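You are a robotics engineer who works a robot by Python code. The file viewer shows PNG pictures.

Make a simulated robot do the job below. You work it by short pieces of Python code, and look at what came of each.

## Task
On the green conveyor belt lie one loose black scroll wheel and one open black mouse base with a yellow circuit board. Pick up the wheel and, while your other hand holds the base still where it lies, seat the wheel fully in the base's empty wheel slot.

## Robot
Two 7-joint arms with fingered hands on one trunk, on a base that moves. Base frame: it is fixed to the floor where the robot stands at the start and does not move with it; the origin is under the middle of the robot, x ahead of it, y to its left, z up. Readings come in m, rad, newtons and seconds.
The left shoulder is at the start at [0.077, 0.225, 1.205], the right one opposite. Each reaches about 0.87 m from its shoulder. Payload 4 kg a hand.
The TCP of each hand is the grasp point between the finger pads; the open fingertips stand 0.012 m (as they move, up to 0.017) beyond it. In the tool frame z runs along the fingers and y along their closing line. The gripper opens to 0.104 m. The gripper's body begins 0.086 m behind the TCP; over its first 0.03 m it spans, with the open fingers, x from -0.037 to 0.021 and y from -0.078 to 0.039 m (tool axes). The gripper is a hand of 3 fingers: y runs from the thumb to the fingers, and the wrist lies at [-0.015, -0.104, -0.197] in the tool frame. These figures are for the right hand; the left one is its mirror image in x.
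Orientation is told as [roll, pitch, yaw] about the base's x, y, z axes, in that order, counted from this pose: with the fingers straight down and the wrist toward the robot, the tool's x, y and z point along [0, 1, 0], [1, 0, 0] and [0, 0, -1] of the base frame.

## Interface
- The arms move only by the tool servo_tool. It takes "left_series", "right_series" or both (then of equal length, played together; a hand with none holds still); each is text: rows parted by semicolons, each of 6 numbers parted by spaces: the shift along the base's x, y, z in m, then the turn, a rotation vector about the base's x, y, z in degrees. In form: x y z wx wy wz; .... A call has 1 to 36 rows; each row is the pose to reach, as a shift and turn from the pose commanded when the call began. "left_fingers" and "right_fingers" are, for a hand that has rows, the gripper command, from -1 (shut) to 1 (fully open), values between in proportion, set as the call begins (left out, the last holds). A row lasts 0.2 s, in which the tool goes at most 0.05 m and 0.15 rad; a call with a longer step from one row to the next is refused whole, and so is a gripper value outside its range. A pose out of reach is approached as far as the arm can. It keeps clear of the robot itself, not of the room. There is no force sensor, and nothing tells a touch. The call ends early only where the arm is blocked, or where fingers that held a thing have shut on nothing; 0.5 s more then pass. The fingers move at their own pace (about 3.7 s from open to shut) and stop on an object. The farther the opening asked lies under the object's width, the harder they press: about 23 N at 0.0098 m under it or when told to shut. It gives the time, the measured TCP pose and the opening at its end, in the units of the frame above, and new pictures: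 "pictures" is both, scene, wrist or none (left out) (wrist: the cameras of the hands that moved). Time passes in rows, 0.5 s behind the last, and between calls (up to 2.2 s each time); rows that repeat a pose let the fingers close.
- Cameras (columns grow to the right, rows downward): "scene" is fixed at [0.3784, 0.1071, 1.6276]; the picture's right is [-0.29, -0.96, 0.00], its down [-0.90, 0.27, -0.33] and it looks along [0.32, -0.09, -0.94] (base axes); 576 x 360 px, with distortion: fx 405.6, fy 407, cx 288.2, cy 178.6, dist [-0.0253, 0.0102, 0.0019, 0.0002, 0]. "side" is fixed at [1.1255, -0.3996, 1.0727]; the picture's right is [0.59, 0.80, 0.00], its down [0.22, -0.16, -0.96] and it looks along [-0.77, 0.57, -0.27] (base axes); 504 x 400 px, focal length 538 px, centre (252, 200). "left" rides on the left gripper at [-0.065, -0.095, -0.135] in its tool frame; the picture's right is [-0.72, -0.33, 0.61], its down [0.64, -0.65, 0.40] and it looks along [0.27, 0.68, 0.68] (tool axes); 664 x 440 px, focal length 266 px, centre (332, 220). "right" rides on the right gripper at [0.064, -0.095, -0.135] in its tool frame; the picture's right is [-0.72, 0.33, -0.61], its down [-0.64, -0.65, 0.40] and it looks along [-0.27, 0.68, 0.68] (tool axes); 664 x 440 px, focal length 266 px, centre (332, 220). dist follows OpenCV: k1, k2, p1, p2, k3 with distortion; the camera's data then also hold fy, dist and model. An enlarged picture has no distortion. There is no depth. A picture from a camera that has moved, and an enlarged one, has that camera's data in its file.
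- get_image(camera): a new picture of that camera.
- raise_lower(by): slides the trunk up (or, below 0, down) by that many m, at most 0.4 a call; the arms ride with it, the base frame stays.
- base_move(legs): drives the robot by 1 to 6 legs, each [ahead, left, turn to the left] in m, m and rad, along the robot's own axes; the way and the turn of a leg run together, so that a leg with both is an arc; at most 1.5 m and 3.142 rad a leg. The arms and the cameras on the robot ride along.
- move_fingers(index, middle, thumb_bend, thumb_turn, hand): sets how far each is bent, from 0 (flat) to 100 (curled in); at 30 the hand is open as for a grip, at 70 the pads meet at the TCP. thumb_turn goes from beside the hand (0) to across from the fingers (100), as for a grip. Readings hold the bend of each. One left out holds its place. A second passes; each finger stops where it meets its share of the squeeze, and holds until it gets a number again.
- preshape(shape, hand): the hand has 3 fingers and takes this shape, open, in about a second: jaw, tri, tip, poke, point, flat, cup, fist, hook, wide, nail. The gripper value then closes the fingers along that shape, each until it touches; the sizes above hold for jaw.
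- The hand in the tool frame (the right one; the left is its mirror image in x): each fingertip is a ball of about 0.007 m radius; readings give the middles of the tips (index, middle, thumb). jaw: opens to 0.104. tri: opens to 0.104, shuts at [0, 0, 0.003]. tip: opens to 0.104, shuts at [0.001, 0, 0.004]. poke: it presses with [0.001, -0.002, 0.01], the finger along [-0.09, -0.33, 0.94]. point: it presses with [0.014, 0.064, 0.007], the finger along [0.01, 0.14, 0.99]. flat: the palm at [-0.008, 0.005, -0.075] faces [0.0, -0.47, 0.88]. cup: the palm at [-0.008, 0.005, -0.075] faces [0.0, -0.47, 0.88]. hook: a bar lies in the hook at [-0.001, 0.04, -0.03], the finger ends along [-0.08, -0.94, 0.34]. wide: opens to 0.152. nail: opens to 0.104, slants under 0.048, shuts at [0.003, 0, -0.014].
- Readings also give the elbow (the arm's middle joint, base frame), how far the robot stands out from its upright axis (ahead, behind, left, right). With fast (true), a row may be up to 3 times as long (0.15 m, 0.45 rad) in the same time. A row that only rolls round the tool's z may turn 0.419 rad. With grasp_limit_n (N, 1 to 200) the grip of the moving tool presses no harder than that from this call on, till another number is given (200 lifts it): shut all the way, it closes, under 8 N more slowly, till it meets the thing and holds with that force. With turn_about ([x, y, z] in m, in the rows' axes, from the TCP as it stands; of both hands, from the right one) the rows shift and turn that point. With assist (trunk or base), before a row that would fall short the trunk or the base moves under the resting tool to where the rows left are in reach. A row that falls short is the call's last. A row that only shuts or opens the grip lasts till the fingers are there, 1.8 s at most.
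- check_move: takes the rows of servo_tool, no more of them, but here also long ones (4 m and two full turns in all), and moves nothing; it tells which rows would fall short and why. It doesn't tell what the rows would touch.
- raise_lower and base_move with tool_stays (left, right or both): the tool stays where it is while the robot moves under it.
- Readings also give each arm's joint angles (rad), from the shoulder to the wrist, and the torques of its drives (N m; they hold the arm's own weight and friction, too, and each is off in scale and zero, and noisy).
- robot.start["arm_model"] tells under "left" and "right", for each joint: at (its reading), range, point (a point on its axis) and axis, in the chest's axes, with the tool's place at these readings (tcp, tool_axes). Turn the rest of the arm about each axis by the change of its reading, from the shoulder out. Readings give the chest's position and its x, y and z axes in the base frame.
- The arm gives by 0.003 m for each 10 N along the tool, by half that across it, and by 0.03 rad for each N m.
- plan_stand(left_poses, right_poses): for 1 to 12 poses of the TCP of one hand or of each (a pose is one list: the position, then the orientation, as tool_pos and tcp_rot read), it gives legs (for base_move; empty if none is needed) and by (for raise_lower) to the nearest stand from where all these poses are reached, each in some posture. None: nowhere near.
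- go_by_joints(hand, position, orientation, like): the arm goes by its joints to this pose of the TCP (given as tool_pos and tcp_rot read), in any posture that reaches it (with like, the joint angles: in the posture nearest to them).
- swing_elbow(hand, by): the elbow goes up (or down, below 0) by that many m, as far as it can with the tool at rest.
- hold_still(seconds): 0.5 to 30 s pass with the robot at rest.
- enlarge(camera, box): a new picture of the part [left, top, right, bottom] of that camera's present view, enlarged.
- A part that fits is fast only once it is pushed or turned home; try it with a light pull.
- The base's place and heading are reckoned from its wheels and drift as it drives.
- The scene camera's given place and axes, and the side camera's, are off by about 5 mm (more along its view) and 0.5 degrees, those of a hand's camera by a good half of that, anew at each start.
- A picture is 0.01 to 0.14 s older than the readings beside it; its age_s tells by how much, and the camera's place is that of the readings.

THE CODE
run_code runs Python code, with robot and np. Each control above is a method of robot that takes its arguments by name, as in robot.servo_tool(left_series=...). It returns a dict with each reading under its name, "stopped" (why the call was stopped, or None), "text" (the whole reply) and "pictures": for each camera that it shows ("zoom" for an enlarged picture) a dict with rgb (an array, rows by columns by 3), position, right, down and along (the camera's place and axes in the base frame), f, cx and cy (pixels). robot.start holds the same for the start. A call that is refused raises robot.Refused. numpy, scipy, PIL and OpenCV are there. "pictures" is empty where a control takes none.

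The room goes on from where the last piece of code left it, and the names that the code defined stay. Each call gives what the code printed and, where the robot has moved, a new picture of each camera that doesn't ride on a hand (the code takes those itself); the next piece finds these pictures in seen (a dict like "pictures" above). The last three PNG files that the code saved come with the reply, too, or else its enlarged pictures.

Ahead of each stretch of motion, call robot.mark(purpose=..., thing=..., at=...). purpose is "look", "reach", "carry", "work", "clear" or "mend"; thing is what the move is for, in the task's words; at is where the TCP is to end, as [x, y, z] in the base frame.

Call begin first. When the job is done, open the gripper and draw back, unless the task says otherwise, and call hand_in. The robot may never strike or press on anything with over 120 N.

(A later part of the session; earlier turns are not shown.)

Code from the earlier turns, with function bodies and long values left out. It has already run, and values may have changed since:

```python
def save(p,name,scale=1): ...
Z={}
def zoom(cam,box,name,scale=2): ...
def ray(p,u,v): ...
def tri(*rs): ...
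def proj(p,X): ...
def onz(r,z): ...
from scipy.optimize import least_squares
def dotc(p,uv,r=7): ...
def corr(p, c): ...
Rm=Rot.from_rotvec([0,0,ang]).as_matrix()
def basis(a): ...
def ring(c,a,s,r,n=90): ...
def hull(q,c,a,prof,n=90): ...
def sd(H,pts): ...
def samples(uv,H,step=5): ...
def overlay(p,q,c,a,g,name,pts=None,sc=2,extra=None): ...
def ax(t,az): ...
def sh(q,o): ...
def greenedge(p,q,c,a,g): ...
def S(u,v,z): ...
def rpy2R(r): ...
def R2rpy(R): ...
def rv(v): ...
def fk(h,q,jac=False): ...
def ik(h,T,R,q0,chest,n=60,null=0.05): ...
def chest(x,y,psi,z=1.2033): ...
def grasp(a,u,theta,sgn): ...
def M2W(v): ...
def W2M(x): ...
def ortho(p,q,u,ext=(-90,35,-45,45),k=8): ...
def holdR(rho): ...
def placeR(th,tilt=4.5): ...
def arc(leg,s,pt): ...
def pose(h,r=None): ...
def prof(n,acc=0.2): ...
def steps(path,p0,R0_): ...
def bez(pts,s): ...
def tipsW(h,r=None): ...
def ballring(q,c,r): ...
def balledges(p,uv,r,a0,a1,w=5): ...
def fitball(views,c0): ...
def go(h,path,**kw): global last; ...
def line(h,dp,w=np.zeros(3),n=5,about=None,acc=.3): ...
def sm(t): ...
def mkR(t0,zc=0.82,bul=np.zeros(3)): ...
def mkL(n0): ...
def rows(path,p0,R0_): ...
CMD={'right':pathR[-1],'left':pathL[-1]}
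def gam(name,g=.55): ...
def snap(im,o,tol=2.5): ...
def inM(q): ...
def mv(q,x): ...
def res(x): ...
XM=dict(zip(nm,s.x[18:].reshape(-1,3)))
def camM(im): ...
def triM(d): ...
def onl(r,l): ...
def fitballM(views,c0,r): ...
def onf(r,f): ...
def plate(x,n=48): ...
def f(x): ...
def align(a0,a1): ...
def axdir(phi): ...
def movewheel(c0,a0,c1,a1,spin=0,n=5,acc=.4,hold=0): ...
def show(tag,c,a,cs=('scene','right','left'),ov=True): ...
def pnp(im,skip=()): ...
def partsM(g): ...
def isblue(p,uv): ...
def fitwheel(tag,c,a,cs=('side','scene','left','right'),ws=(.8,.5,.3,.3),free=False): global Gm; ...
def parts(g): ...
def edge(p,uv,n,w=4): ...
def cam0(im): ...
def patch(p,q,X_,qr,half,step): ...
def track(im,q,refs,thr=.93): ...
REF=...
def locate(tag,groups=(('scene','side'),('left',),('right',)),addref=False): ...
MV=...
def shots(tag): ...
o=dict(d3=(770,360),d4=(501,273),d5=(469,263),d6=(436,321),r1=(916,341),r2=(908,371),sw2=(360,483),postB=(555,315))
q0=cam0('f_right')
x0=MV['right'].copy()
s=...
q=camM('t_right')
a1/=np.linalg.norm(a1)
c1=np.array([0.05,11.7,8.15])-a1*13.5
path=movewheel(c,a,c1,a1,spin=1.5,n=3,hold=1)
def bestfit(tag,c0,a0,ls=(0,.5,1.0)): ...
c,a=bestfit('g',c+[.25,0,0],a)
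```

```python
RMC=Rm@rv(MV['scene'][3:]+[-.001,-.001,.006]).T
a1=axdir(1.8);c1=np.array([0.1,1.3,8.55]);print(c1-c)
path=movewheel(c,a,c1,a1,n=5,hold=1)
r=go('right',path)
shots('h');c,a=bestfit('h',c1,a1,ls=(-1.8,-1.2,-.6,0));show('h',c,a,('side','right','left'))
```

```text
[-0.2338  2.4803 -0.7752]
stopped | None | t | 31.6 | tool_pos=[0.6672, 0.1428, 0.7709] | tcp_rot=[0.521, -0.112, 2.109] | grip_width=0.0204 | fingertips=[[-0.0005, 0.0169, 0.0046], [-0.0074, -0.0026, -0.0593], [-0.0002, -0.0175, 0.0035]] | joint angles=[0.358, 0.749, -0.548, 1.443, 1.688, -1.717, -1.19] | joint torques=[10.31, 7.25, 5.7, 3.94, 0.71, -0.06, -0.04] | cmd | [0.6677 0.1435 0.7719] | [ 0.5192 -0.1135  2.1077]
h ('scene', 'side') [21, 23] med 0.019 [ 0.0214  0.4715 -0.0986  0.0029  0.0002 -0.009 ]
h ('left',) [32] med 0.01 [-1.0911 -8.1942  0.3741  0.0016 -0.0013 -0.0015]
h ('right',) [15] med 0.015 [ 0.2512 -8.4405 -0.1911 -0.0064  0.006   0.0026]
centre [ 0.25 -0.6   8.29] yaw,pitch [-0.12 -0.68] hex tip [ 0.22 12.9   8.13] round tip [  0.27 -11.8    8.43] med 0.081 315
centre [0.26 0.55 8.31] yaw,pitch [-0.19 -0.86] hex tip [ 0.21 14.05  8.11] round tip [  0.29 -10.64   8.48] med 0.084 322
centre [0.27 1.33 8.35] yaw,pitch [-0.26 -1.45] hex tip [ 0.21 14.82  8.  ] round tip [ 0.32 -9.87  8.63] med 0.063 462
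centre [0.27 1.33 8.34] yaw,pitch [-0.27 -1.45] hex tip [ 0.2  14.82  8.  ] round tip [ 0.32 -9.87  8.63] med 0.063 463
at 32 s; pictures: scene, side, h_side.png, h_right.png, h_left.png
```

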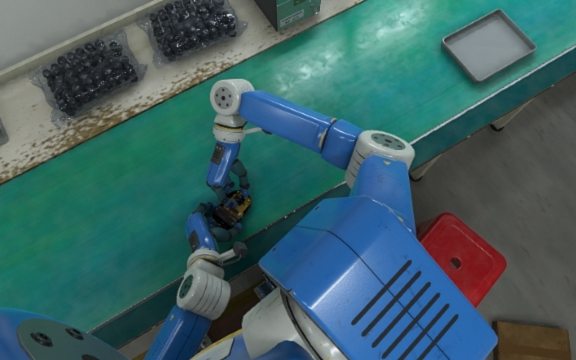

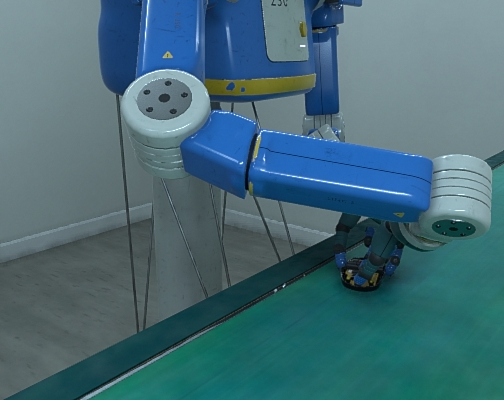

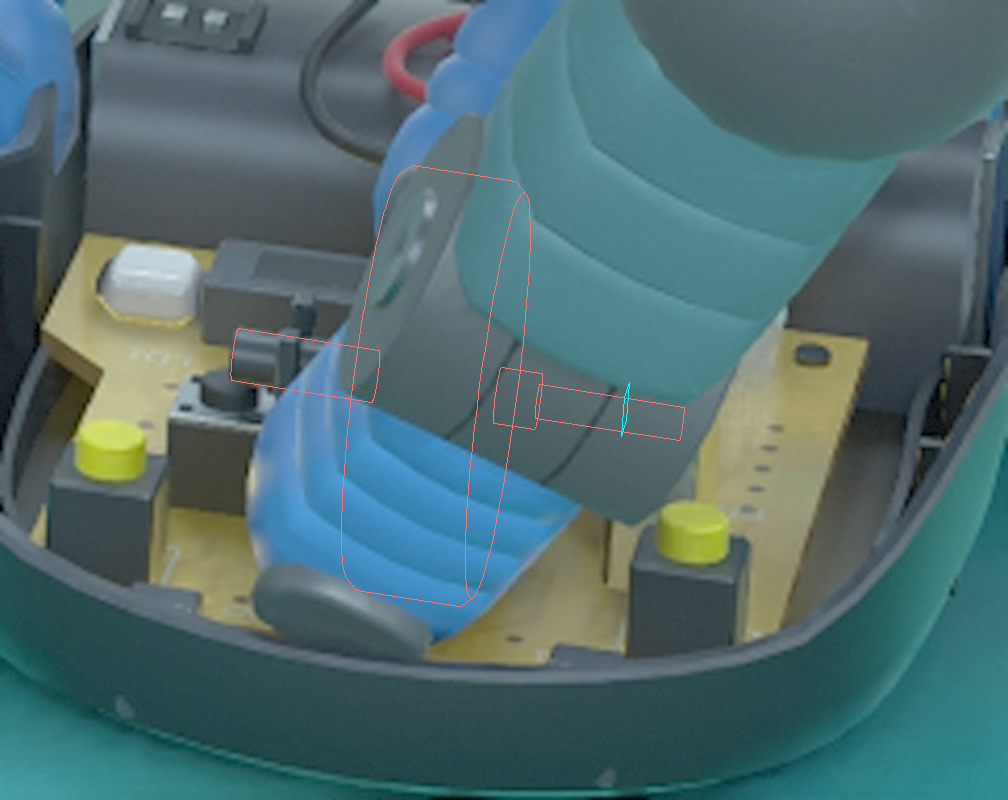

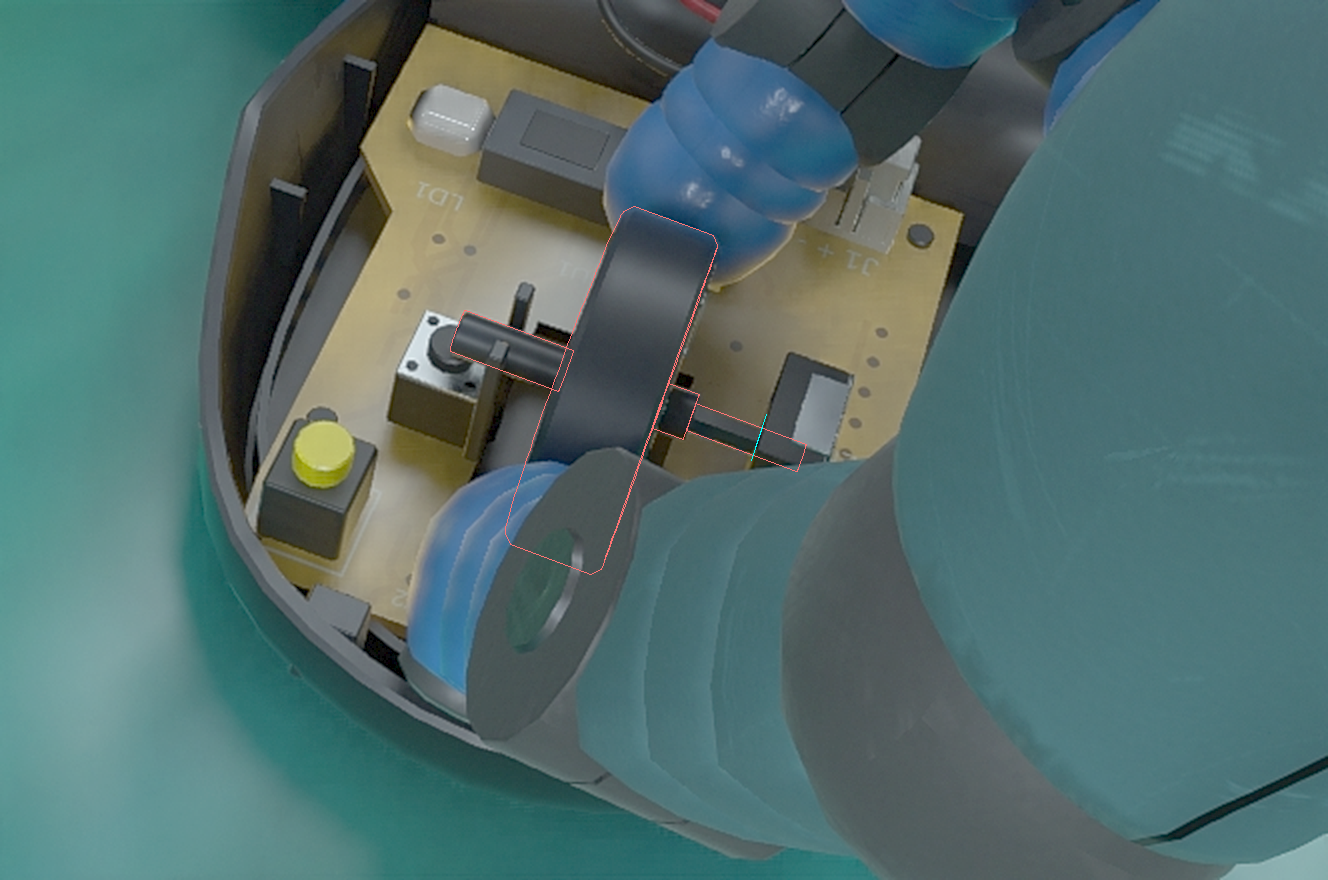

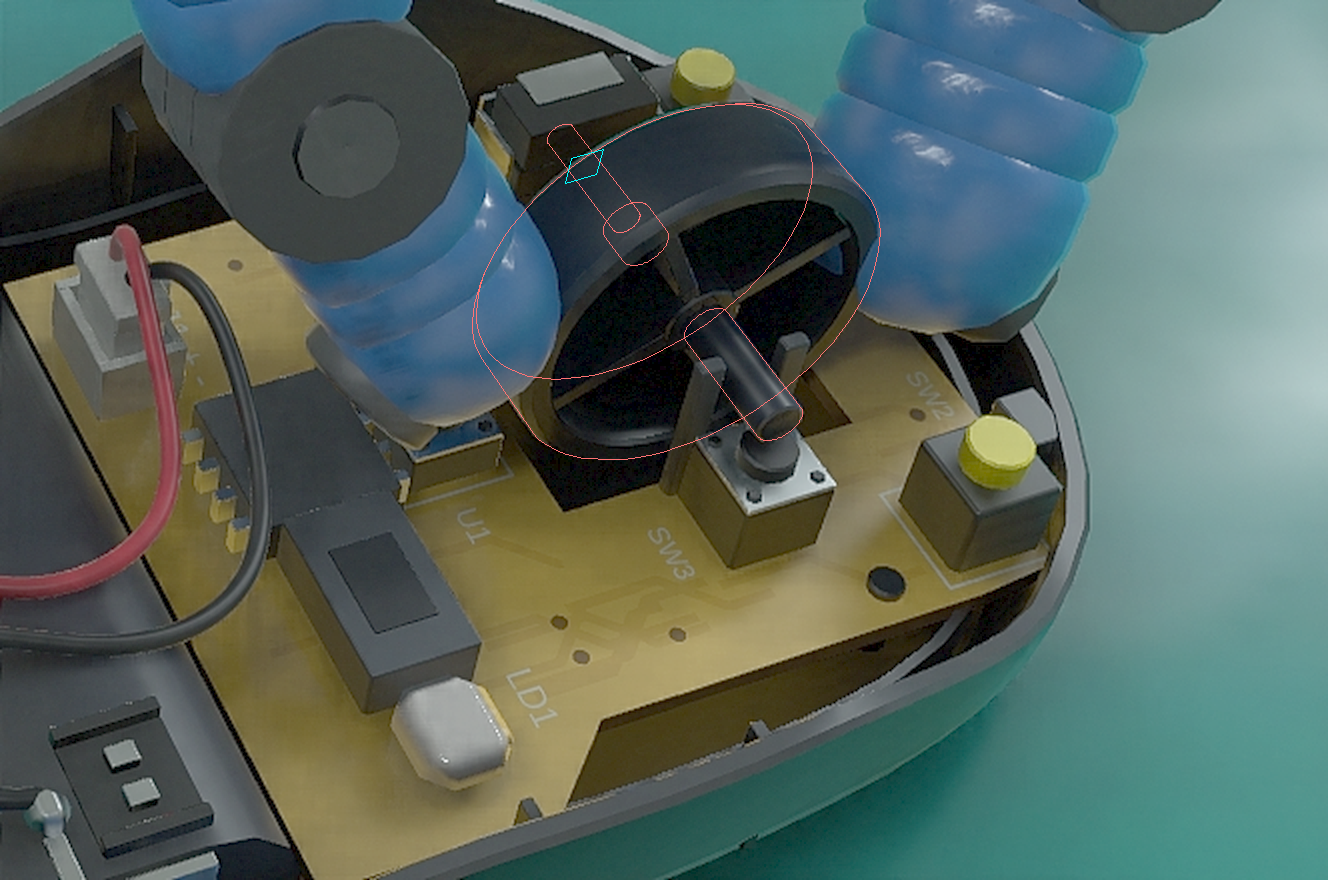

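```python
a1=axdir(1.0);c1=np.array([0.1,2.3,8.42]);print(c1-c)
path=movewheel(c,a,c1,a1,n=3,hold=1)
r=go('right',path)
shots('i');c,a=bestfit('i',c1,a1,ls=(-1.,-.5,0));show('i',c,a,('side','right','left'))
```

```text
[-0.1671  0.9719  0.076 ]
stopped | None | t | 32.5 | tool_pos=[0.6664, 0.1429, 0.7715] | tcp_rot=[0.513, -0.112, 2.101] | grip_width=0.0205 | fingertips=[[0.0001, 0.016, 0.0042], [-0.0074, -0.0026, -0.0593], [-0.0002, -0.0175, 0.0035]] | joint angles=[0.353, 0.749, -0.543, 1.452, 1.686, -1.707, -1.187] | joint torques=[10.28, 7.45, 6.28, 4.62, 0.81, 0.24, -0.01] | cmd | [0.6684 0.1441 0.772 ] | [ 0.5114 -0.1138  2.104 ]
i ('scene', 'side') [22, 25] med 0.014 [ 0.1825 -0.5127 -0.2807  0.0063  0.0025 -0.0195]
i ('left',) [29] med 0.01 [-1.2896 -8.1687  1.0335  0.0046  0.0006 -0.0116]
i ('right',) [17] med 0.014 [ 0.7186 -9.3305 -0.2898 -0.006   0.0111 -0.0059]
centre [-0.26  1.34  8.33] yaw,pitch [ 1.02 -1.6 ] hex tip [-0.02 14.84  7.95] round tip [-0.46 -9.85  8.64] med 0.056 469
centre [-0.26  1.35  8.33] yaw,pitch [ 1.01 -1.6 ] hex tip [-0.02 14.84  7.95] round tip [-0.46 -9.85  8.65] med 0.056 470
centre [-0.23  2.14  8.42] yaw,pitch [ 1.19 -1.17] hex tip [ 0.05 15.63  8.14] round tip [-0.46 -9.06  8.65] med 0.075 362
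at 33 s; pictures: scene, side, i_side.png, i_right.png, i_left.png
```

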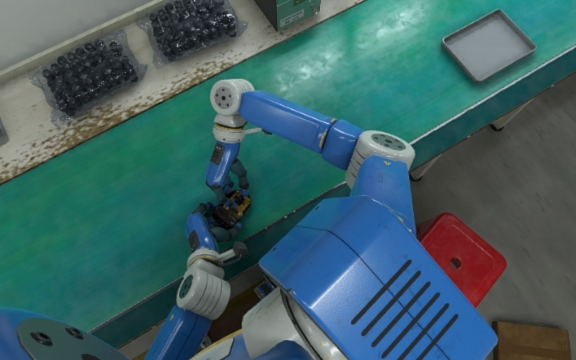

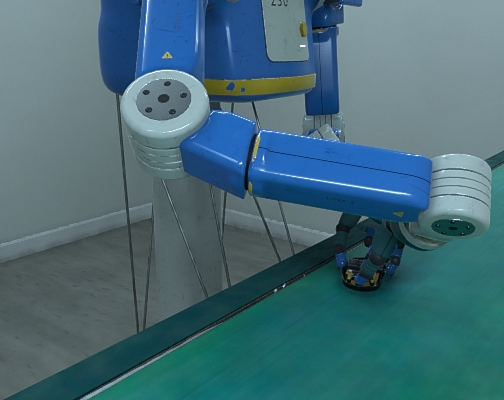

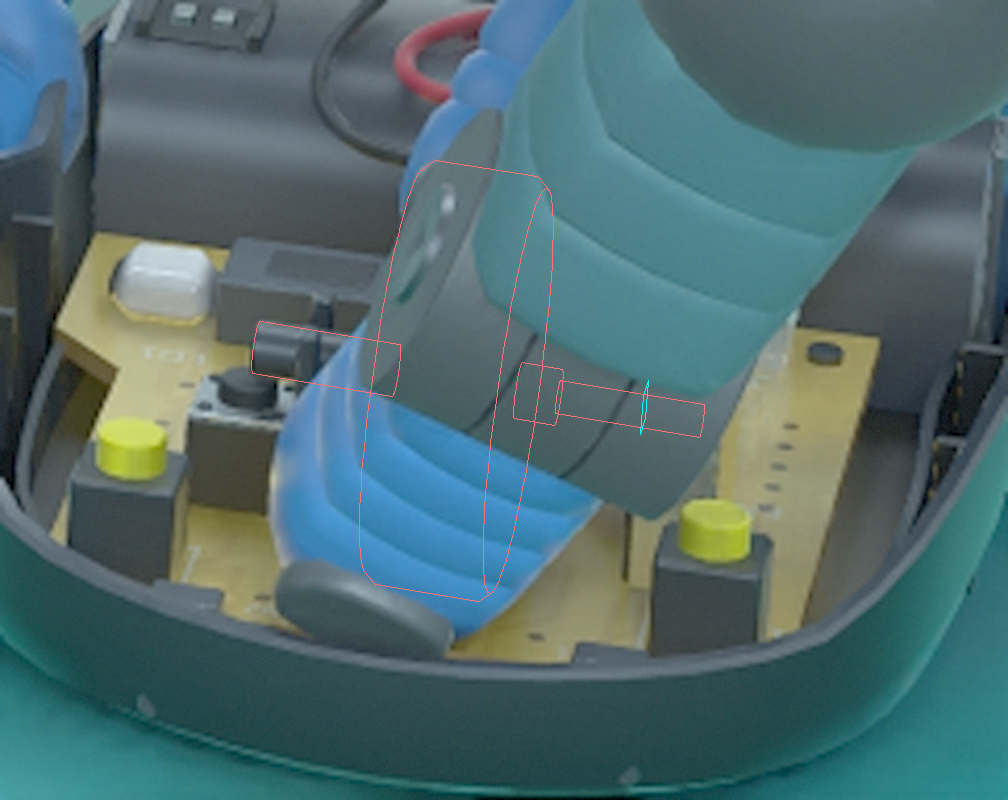

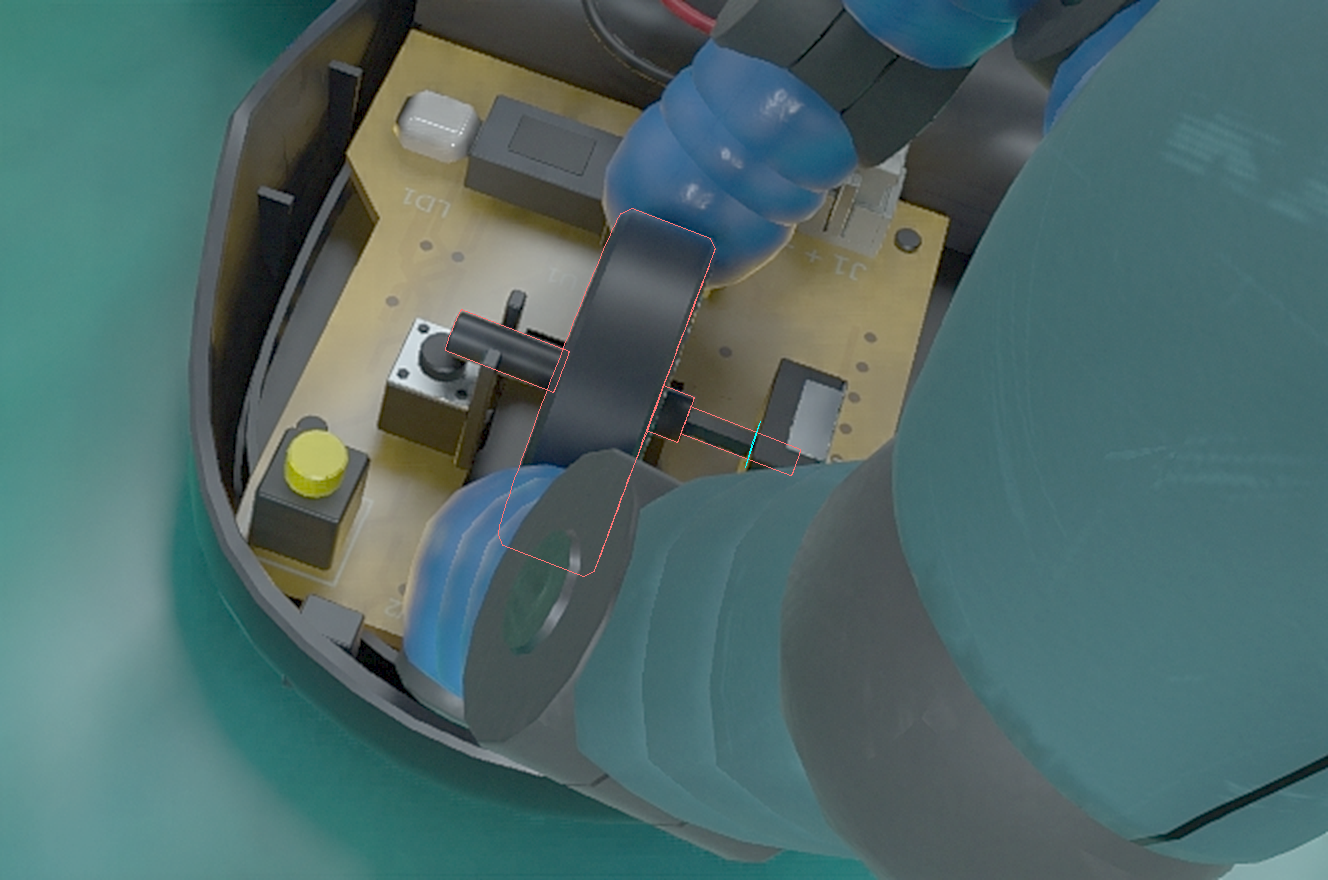

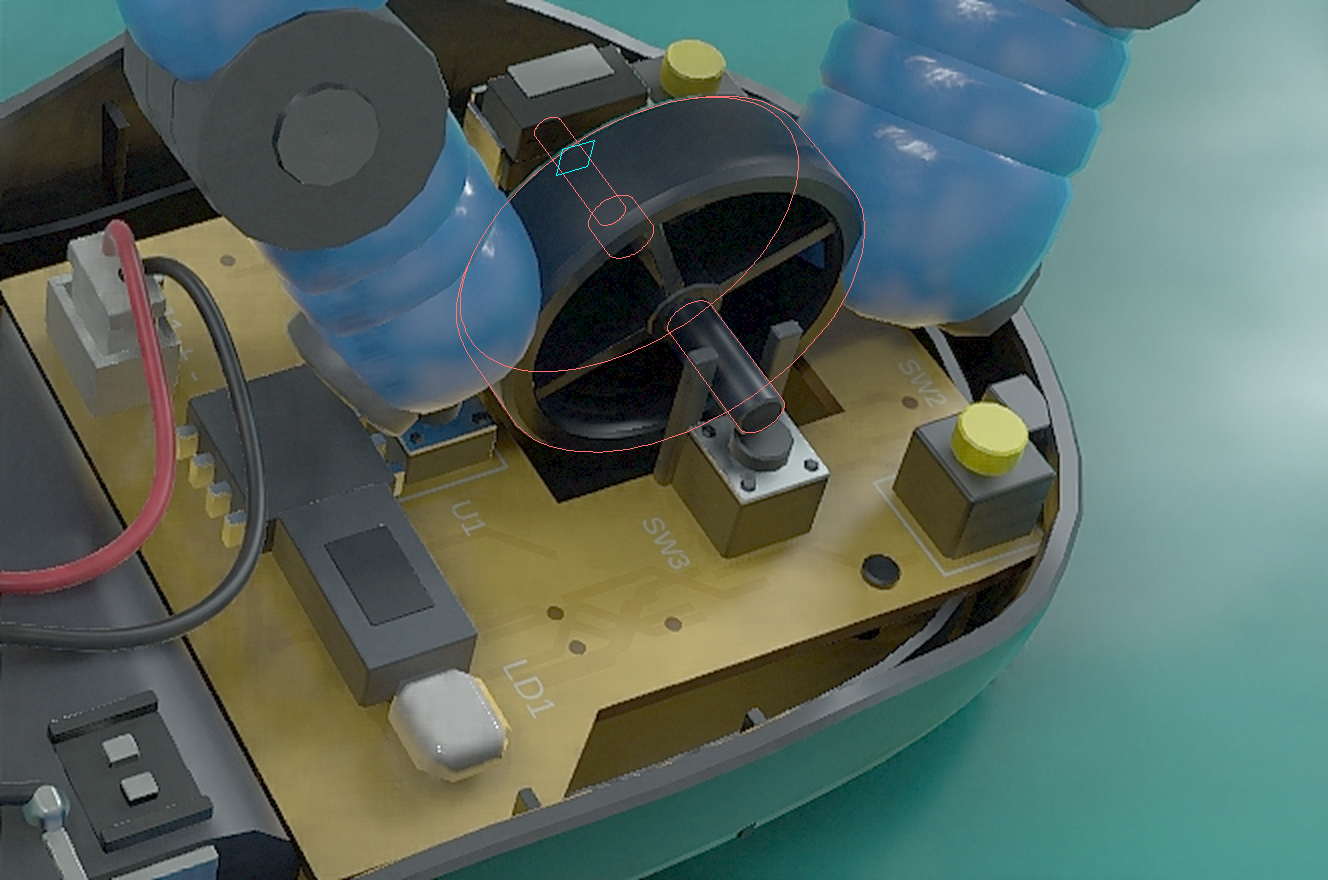

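```python
a1=np.array([a[0],1,np.radians(-1.0)]);a1/=np.linalg.norm(a1);c1=c+[0.1,-1.15,-0.15]
path=movewheel(c,a,c1,a1,n=3)
r=go('right',path)
shots('j');c,a=bestfit('j',np.array([0,1.3,8.3]),axdir(1),ls=(-.8,-.4,0));show('j',c,a,('side','right','left'))
```

```text
stopped | None | t | 33.6 | tool_pos=[0.6674, 0.143, 0.7711] | tcp_rot=[0.501, -0.11, 2.101] | grip_width=0.0202 | fingertips=[[-0.0001, 0.0173, 0.0041], [-0.0074, -0.0026, -0.0593], [-0.0002, -0.0175, 0.0035]] | joint angles=[0.346, 0.754, -0.538, 1.463, 1.682, -1.7, -1.194] | joint torques=[9.73, 7.59, 5.51, 3.79, 0.49, -0.02, -0.07] | cmd | [0.6675 0.1433 0.7719] | [ 0.5008 -0.1142  2.1052]
j ('scene', 'side') [21, 26] med 0.016 [ 0.0295 -0.3666 -0.0525  0.0013 -0.0001 -0.017 ]
j ('left',) [31] med 0.015 [-2.2054 -7.4754  1.3864 -0.0016 -0.0024 -0.0093]
j ('right',) [15] med 0.014 [-0.646  -9.1304 -1.059  -0.0106  0.0046 -0.0053]
centre [-0.09  1.32  8.22] yaw,pitch [ 0.67 -1.08] hex tip [ 0.07 14.82  7.97] round tip [-0.22 -9.88  8.43] med 0.057 445
centre [-0.09  1.32  8.22] yaw,pitch [ 0.67 -1.08] hex tip [ 0.07 14.82  7.97] round tip [-0.22 -9.88  8.43] med 0.057 447
centre [-0.09  1.32  8.22] yaw,pitch [ 0.68 -1.07] hex tip [ 0.07 14.82  7.97] round tip [-0.22 -9.88  8.43] med 0.057 445
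at 34 s; pictures: scene, side, j_side.png, j_right.png, j_left.png
```

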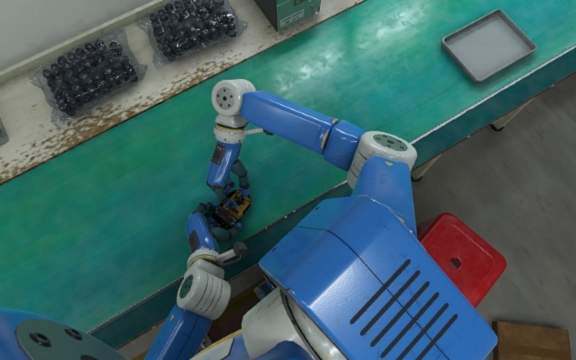

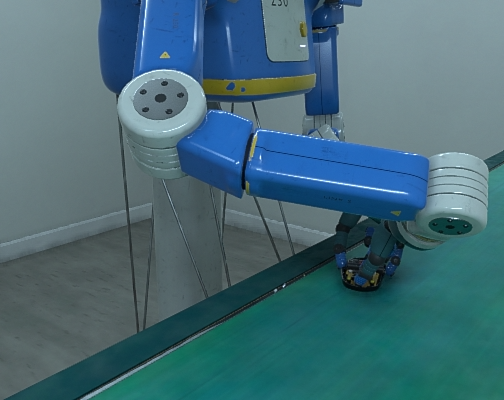

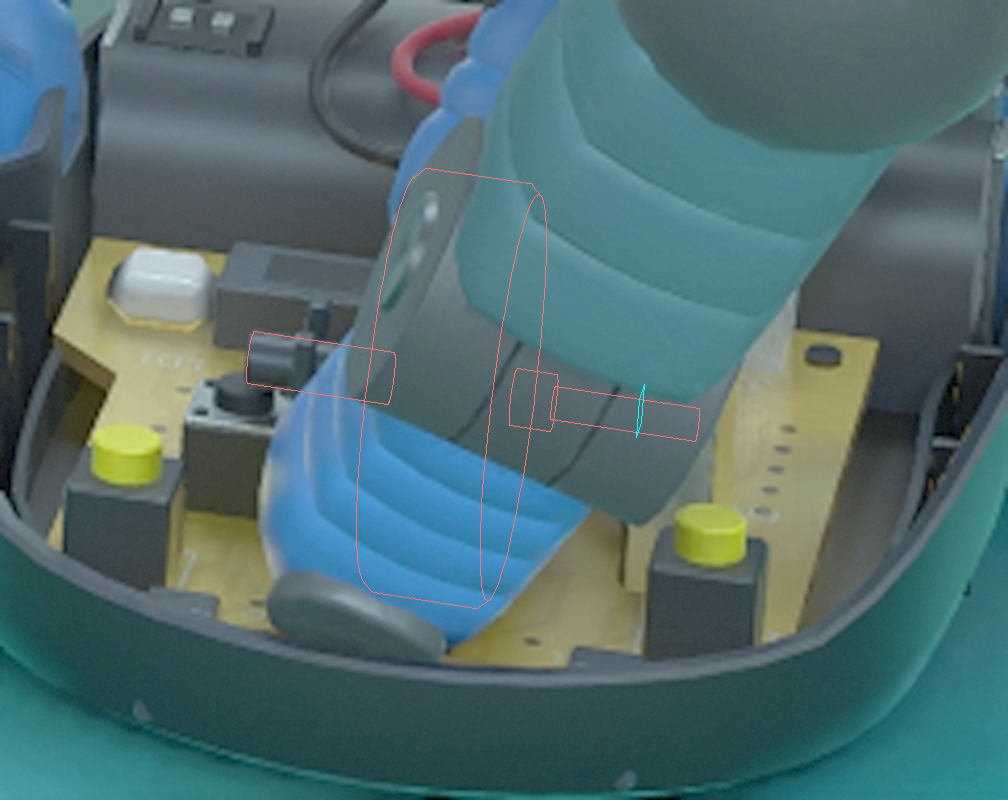

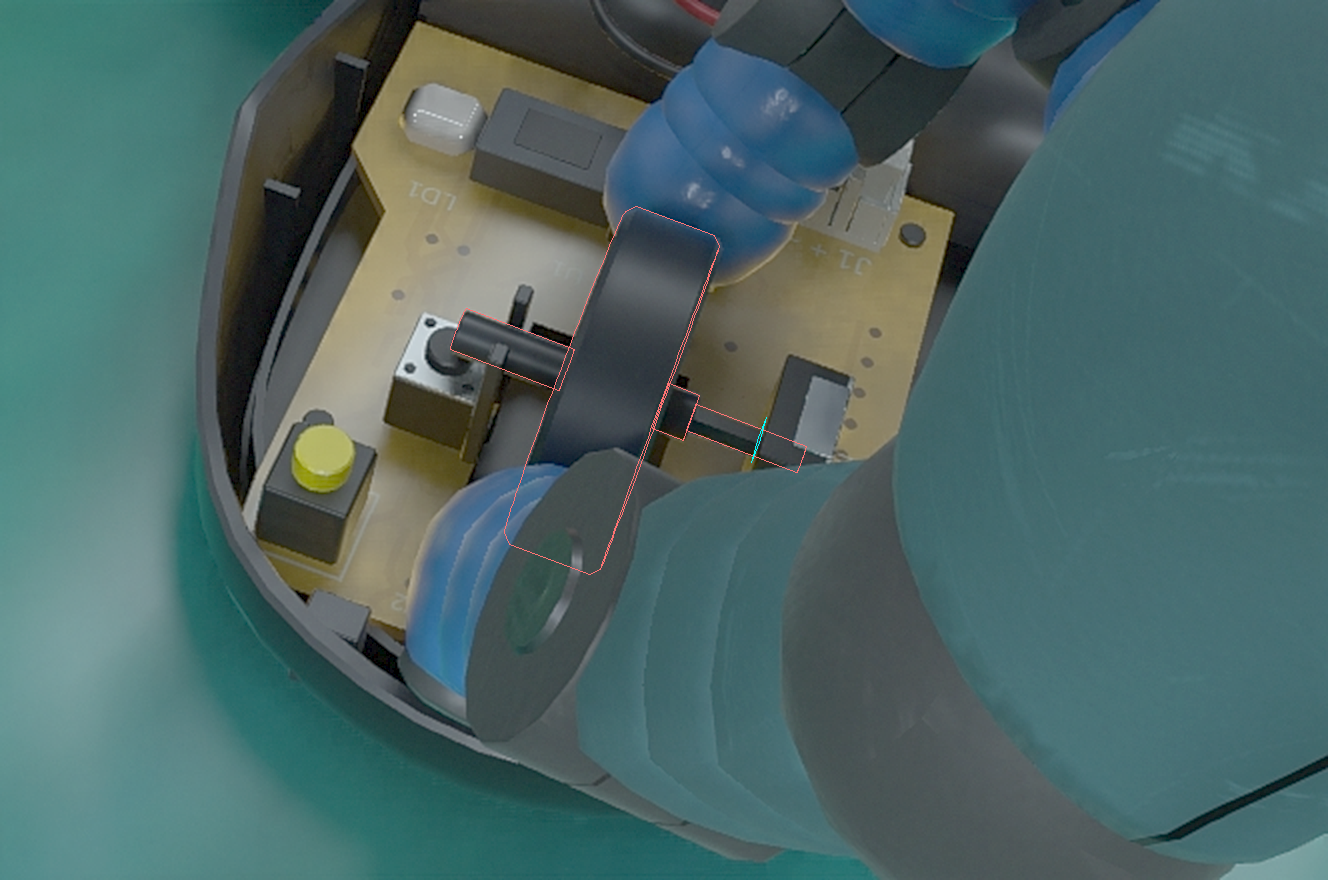

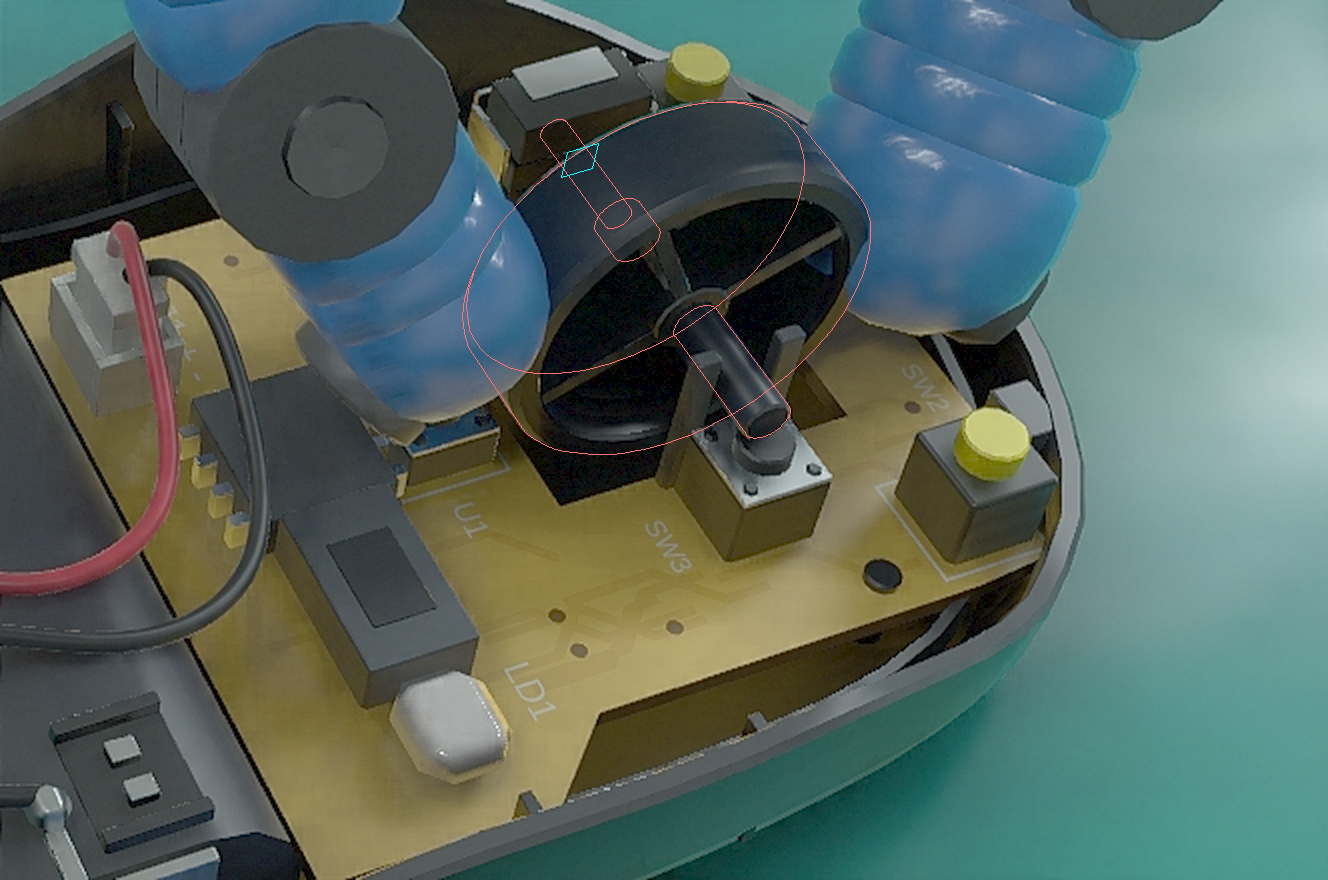

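```python
p,R=CMD['right'];outR=p+RMC@np.array([.035,.01,.10])
robot.mark(purpose='clear',thing='scroll wheel',at=[float(v) for v in outR])
path=[(p+RMC@np.array(v)/1000,R) for v in [(-.2,0,.1),(-.5,0,.4),(-.6,0,.9)]]
r=go('right',path,right_fingers=-0.51)
shots('k');c,a=bestfit('k',np.array([0,1.3,8.25]),axdir(1),ls=(-.8,-.4,0));show('k',c,a,('side','scene','left'),ov=False)
```

```text
stopped | None | t | 34.9 | tool_pos=[0.6662, 0.1433, 0.7719] | tcp_rot=[0.501, -0.11, 2.103] | grip_width=0.0236 | fingertips=[[0.0007, 0.0186, 0.0036], [-0.0074, -0.0026, -0.0593], [0.0002, -0.0193, 0.0032]] | joint angles=[0.346, 0.754, -0.538, 1.466, 1.684, -1.7, -1.19] | joint torques=[9.98, 8.17, 5.72, 3.72, 0.54, -0.12, -0.1] | cmd | [0.6671 0.1438 0.7728] | [ 0.5008 -0.1142  2.1052]
k ('scene', 'side') [20, 23] med 0.016 [ 0.0157 -0.0418 -0.0435  0.0007 -0.0004 -0.0119]
k ('left',) [31] med 0.009 [-2.1224 -7.1744  1.384  -0.0007 -0.0021 -0.0046]
k ('right',) [18] med 0.013 [ 0.2015 -8.4159 -0.0057 -0.0096  0.0042 -0.0024]
centre [-0.39  1.23  8.25] yaw,pitch [ 0.42 -1.11] hex tip [-0.29 14.72  7.99] round tip [-0.47 -9.97  8.47] med 0.059 482
centre [-0.39  1.23  8.25] yaw,pitch [ 0.43 -1.09] hex tip [-0.29 14.72  7.99] round tip [-0.47 -9.97  8.47] med 0.06 482
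centre [-0.39  1.23  8.25] yaw,pitch [ 0.43 -1.12] hex tip [-0.29 14.72  7.99] round tip [-0.47 -9.97  8.47] med 0.059 482
at 35 s; pictures: scene, side, k_side.png, k_scene.png, k_left.png
```

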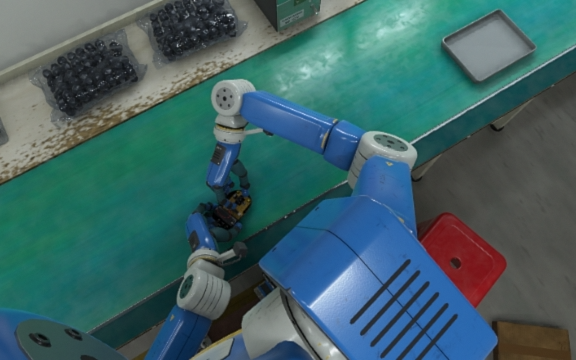

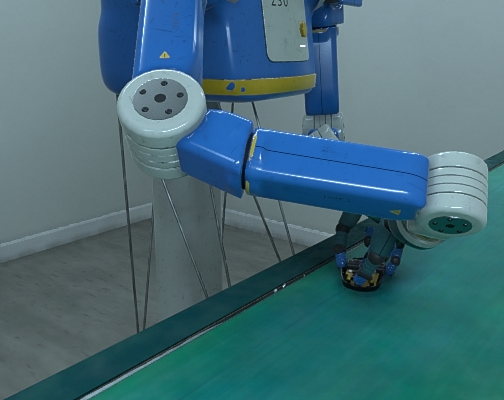

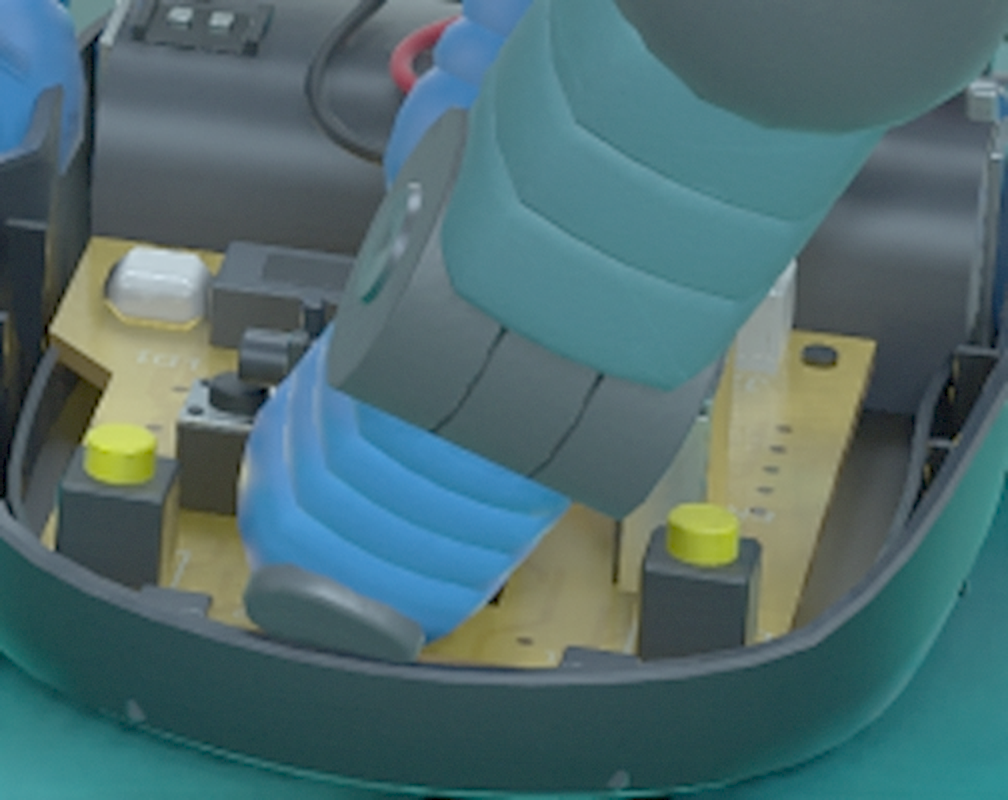

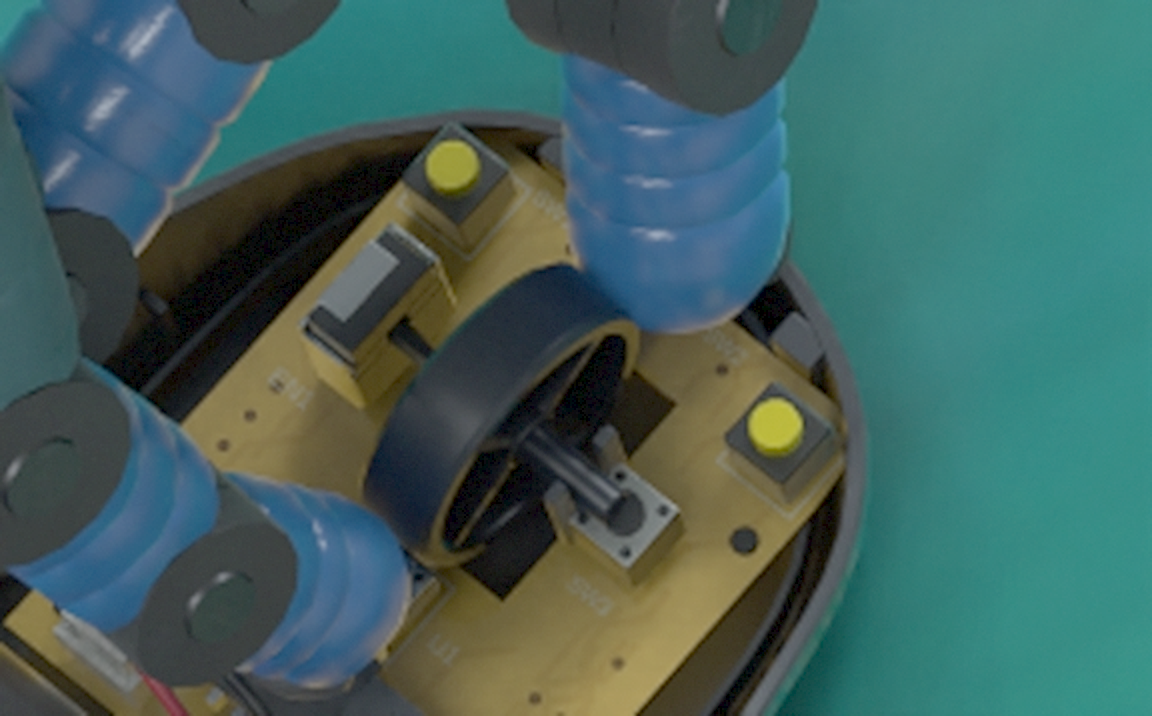

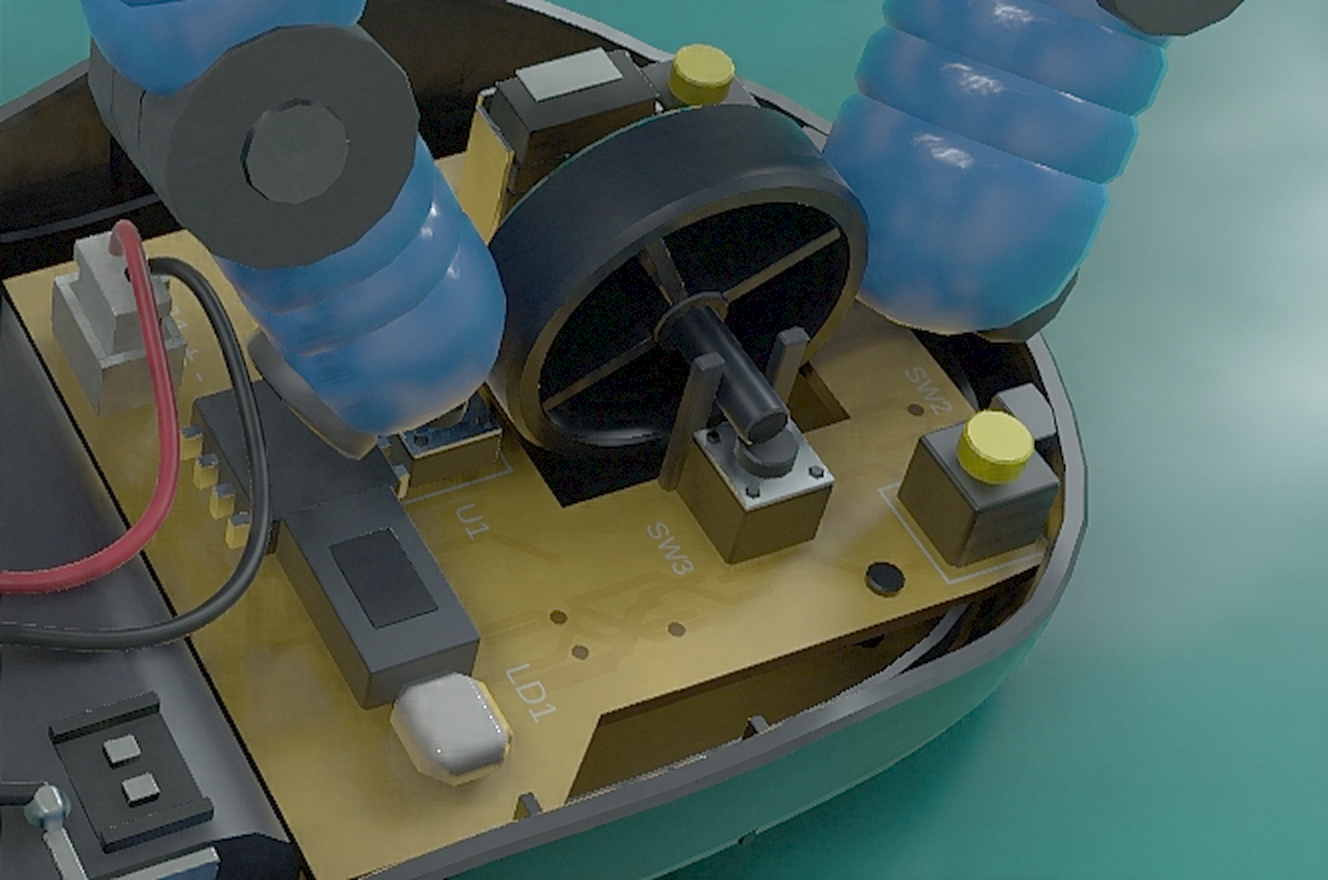

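```python
p,R=CMD['right']
path=[(p+RMC@np.array(v)/1000,R) for v in [(.3,0,1.2),(.6,0,4.5),(1,0,11),(2,1,22),(7,3,38),(15,6,58),(25,9,78),(32,10,93),(35,10,100)]]
r=go('right',path,right_fingers=-0.1)
shots('l');c,a=fitwheel('l',np.array([0,1.2,8.2]),axdir(1),cs=('side','scene','left'),ws=(.7,.5,.4,.3,.25));show('l',c,a,('side','scene','left'),ov=False)
```

```text
stopped | None | t | 37.1 | tool_pos=[0.6943, 0.1174, 0.8715] | tcp_rot=[0.499, -0.11, 2.103] | grip_width=0.0468 | fingertips=[[-0.0002, 0.0297, 0.0042], [-0.0081, -0.0041, -0.0484], [0.0002, -0.0324, 0.0031]] | joint angles=[0.431, 0.937, -0.494, 1.593, 1.894, -1.772, -1.07] | joint torques=[10.77, 8.39, 6.53, 3.21, 0.86, -0.12, 0.01] | cmd | [0.6951 0.1203 0.8728] | [ 0.5008 -0.1142  2.1052]
l ('scene', 'side') [26, 30] med 0.021 [-0.0685  0.5104 -0.1115  0.0039  0.0003 -0.0053]
l ('left',) [34] med 0.012 [-2.132  -6.526   1.1399  0.0025 -0.0019  0.0019]
l ('right',) [7] med 0.016 [-1.2411 -8.0266 -1.8587 -0.0082  0.006   0.0056]
centre [-0.37  1.23  8.31] yaw,pitch [ 0.35 -0.95] hex tip [-0.29 14.72  8.09] round tip [-0.44 -9.97  8.5 ] med 0.059 367
at 37 s; pictures: scene, side, l_side.png, l_scene.png, l_left.png
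```

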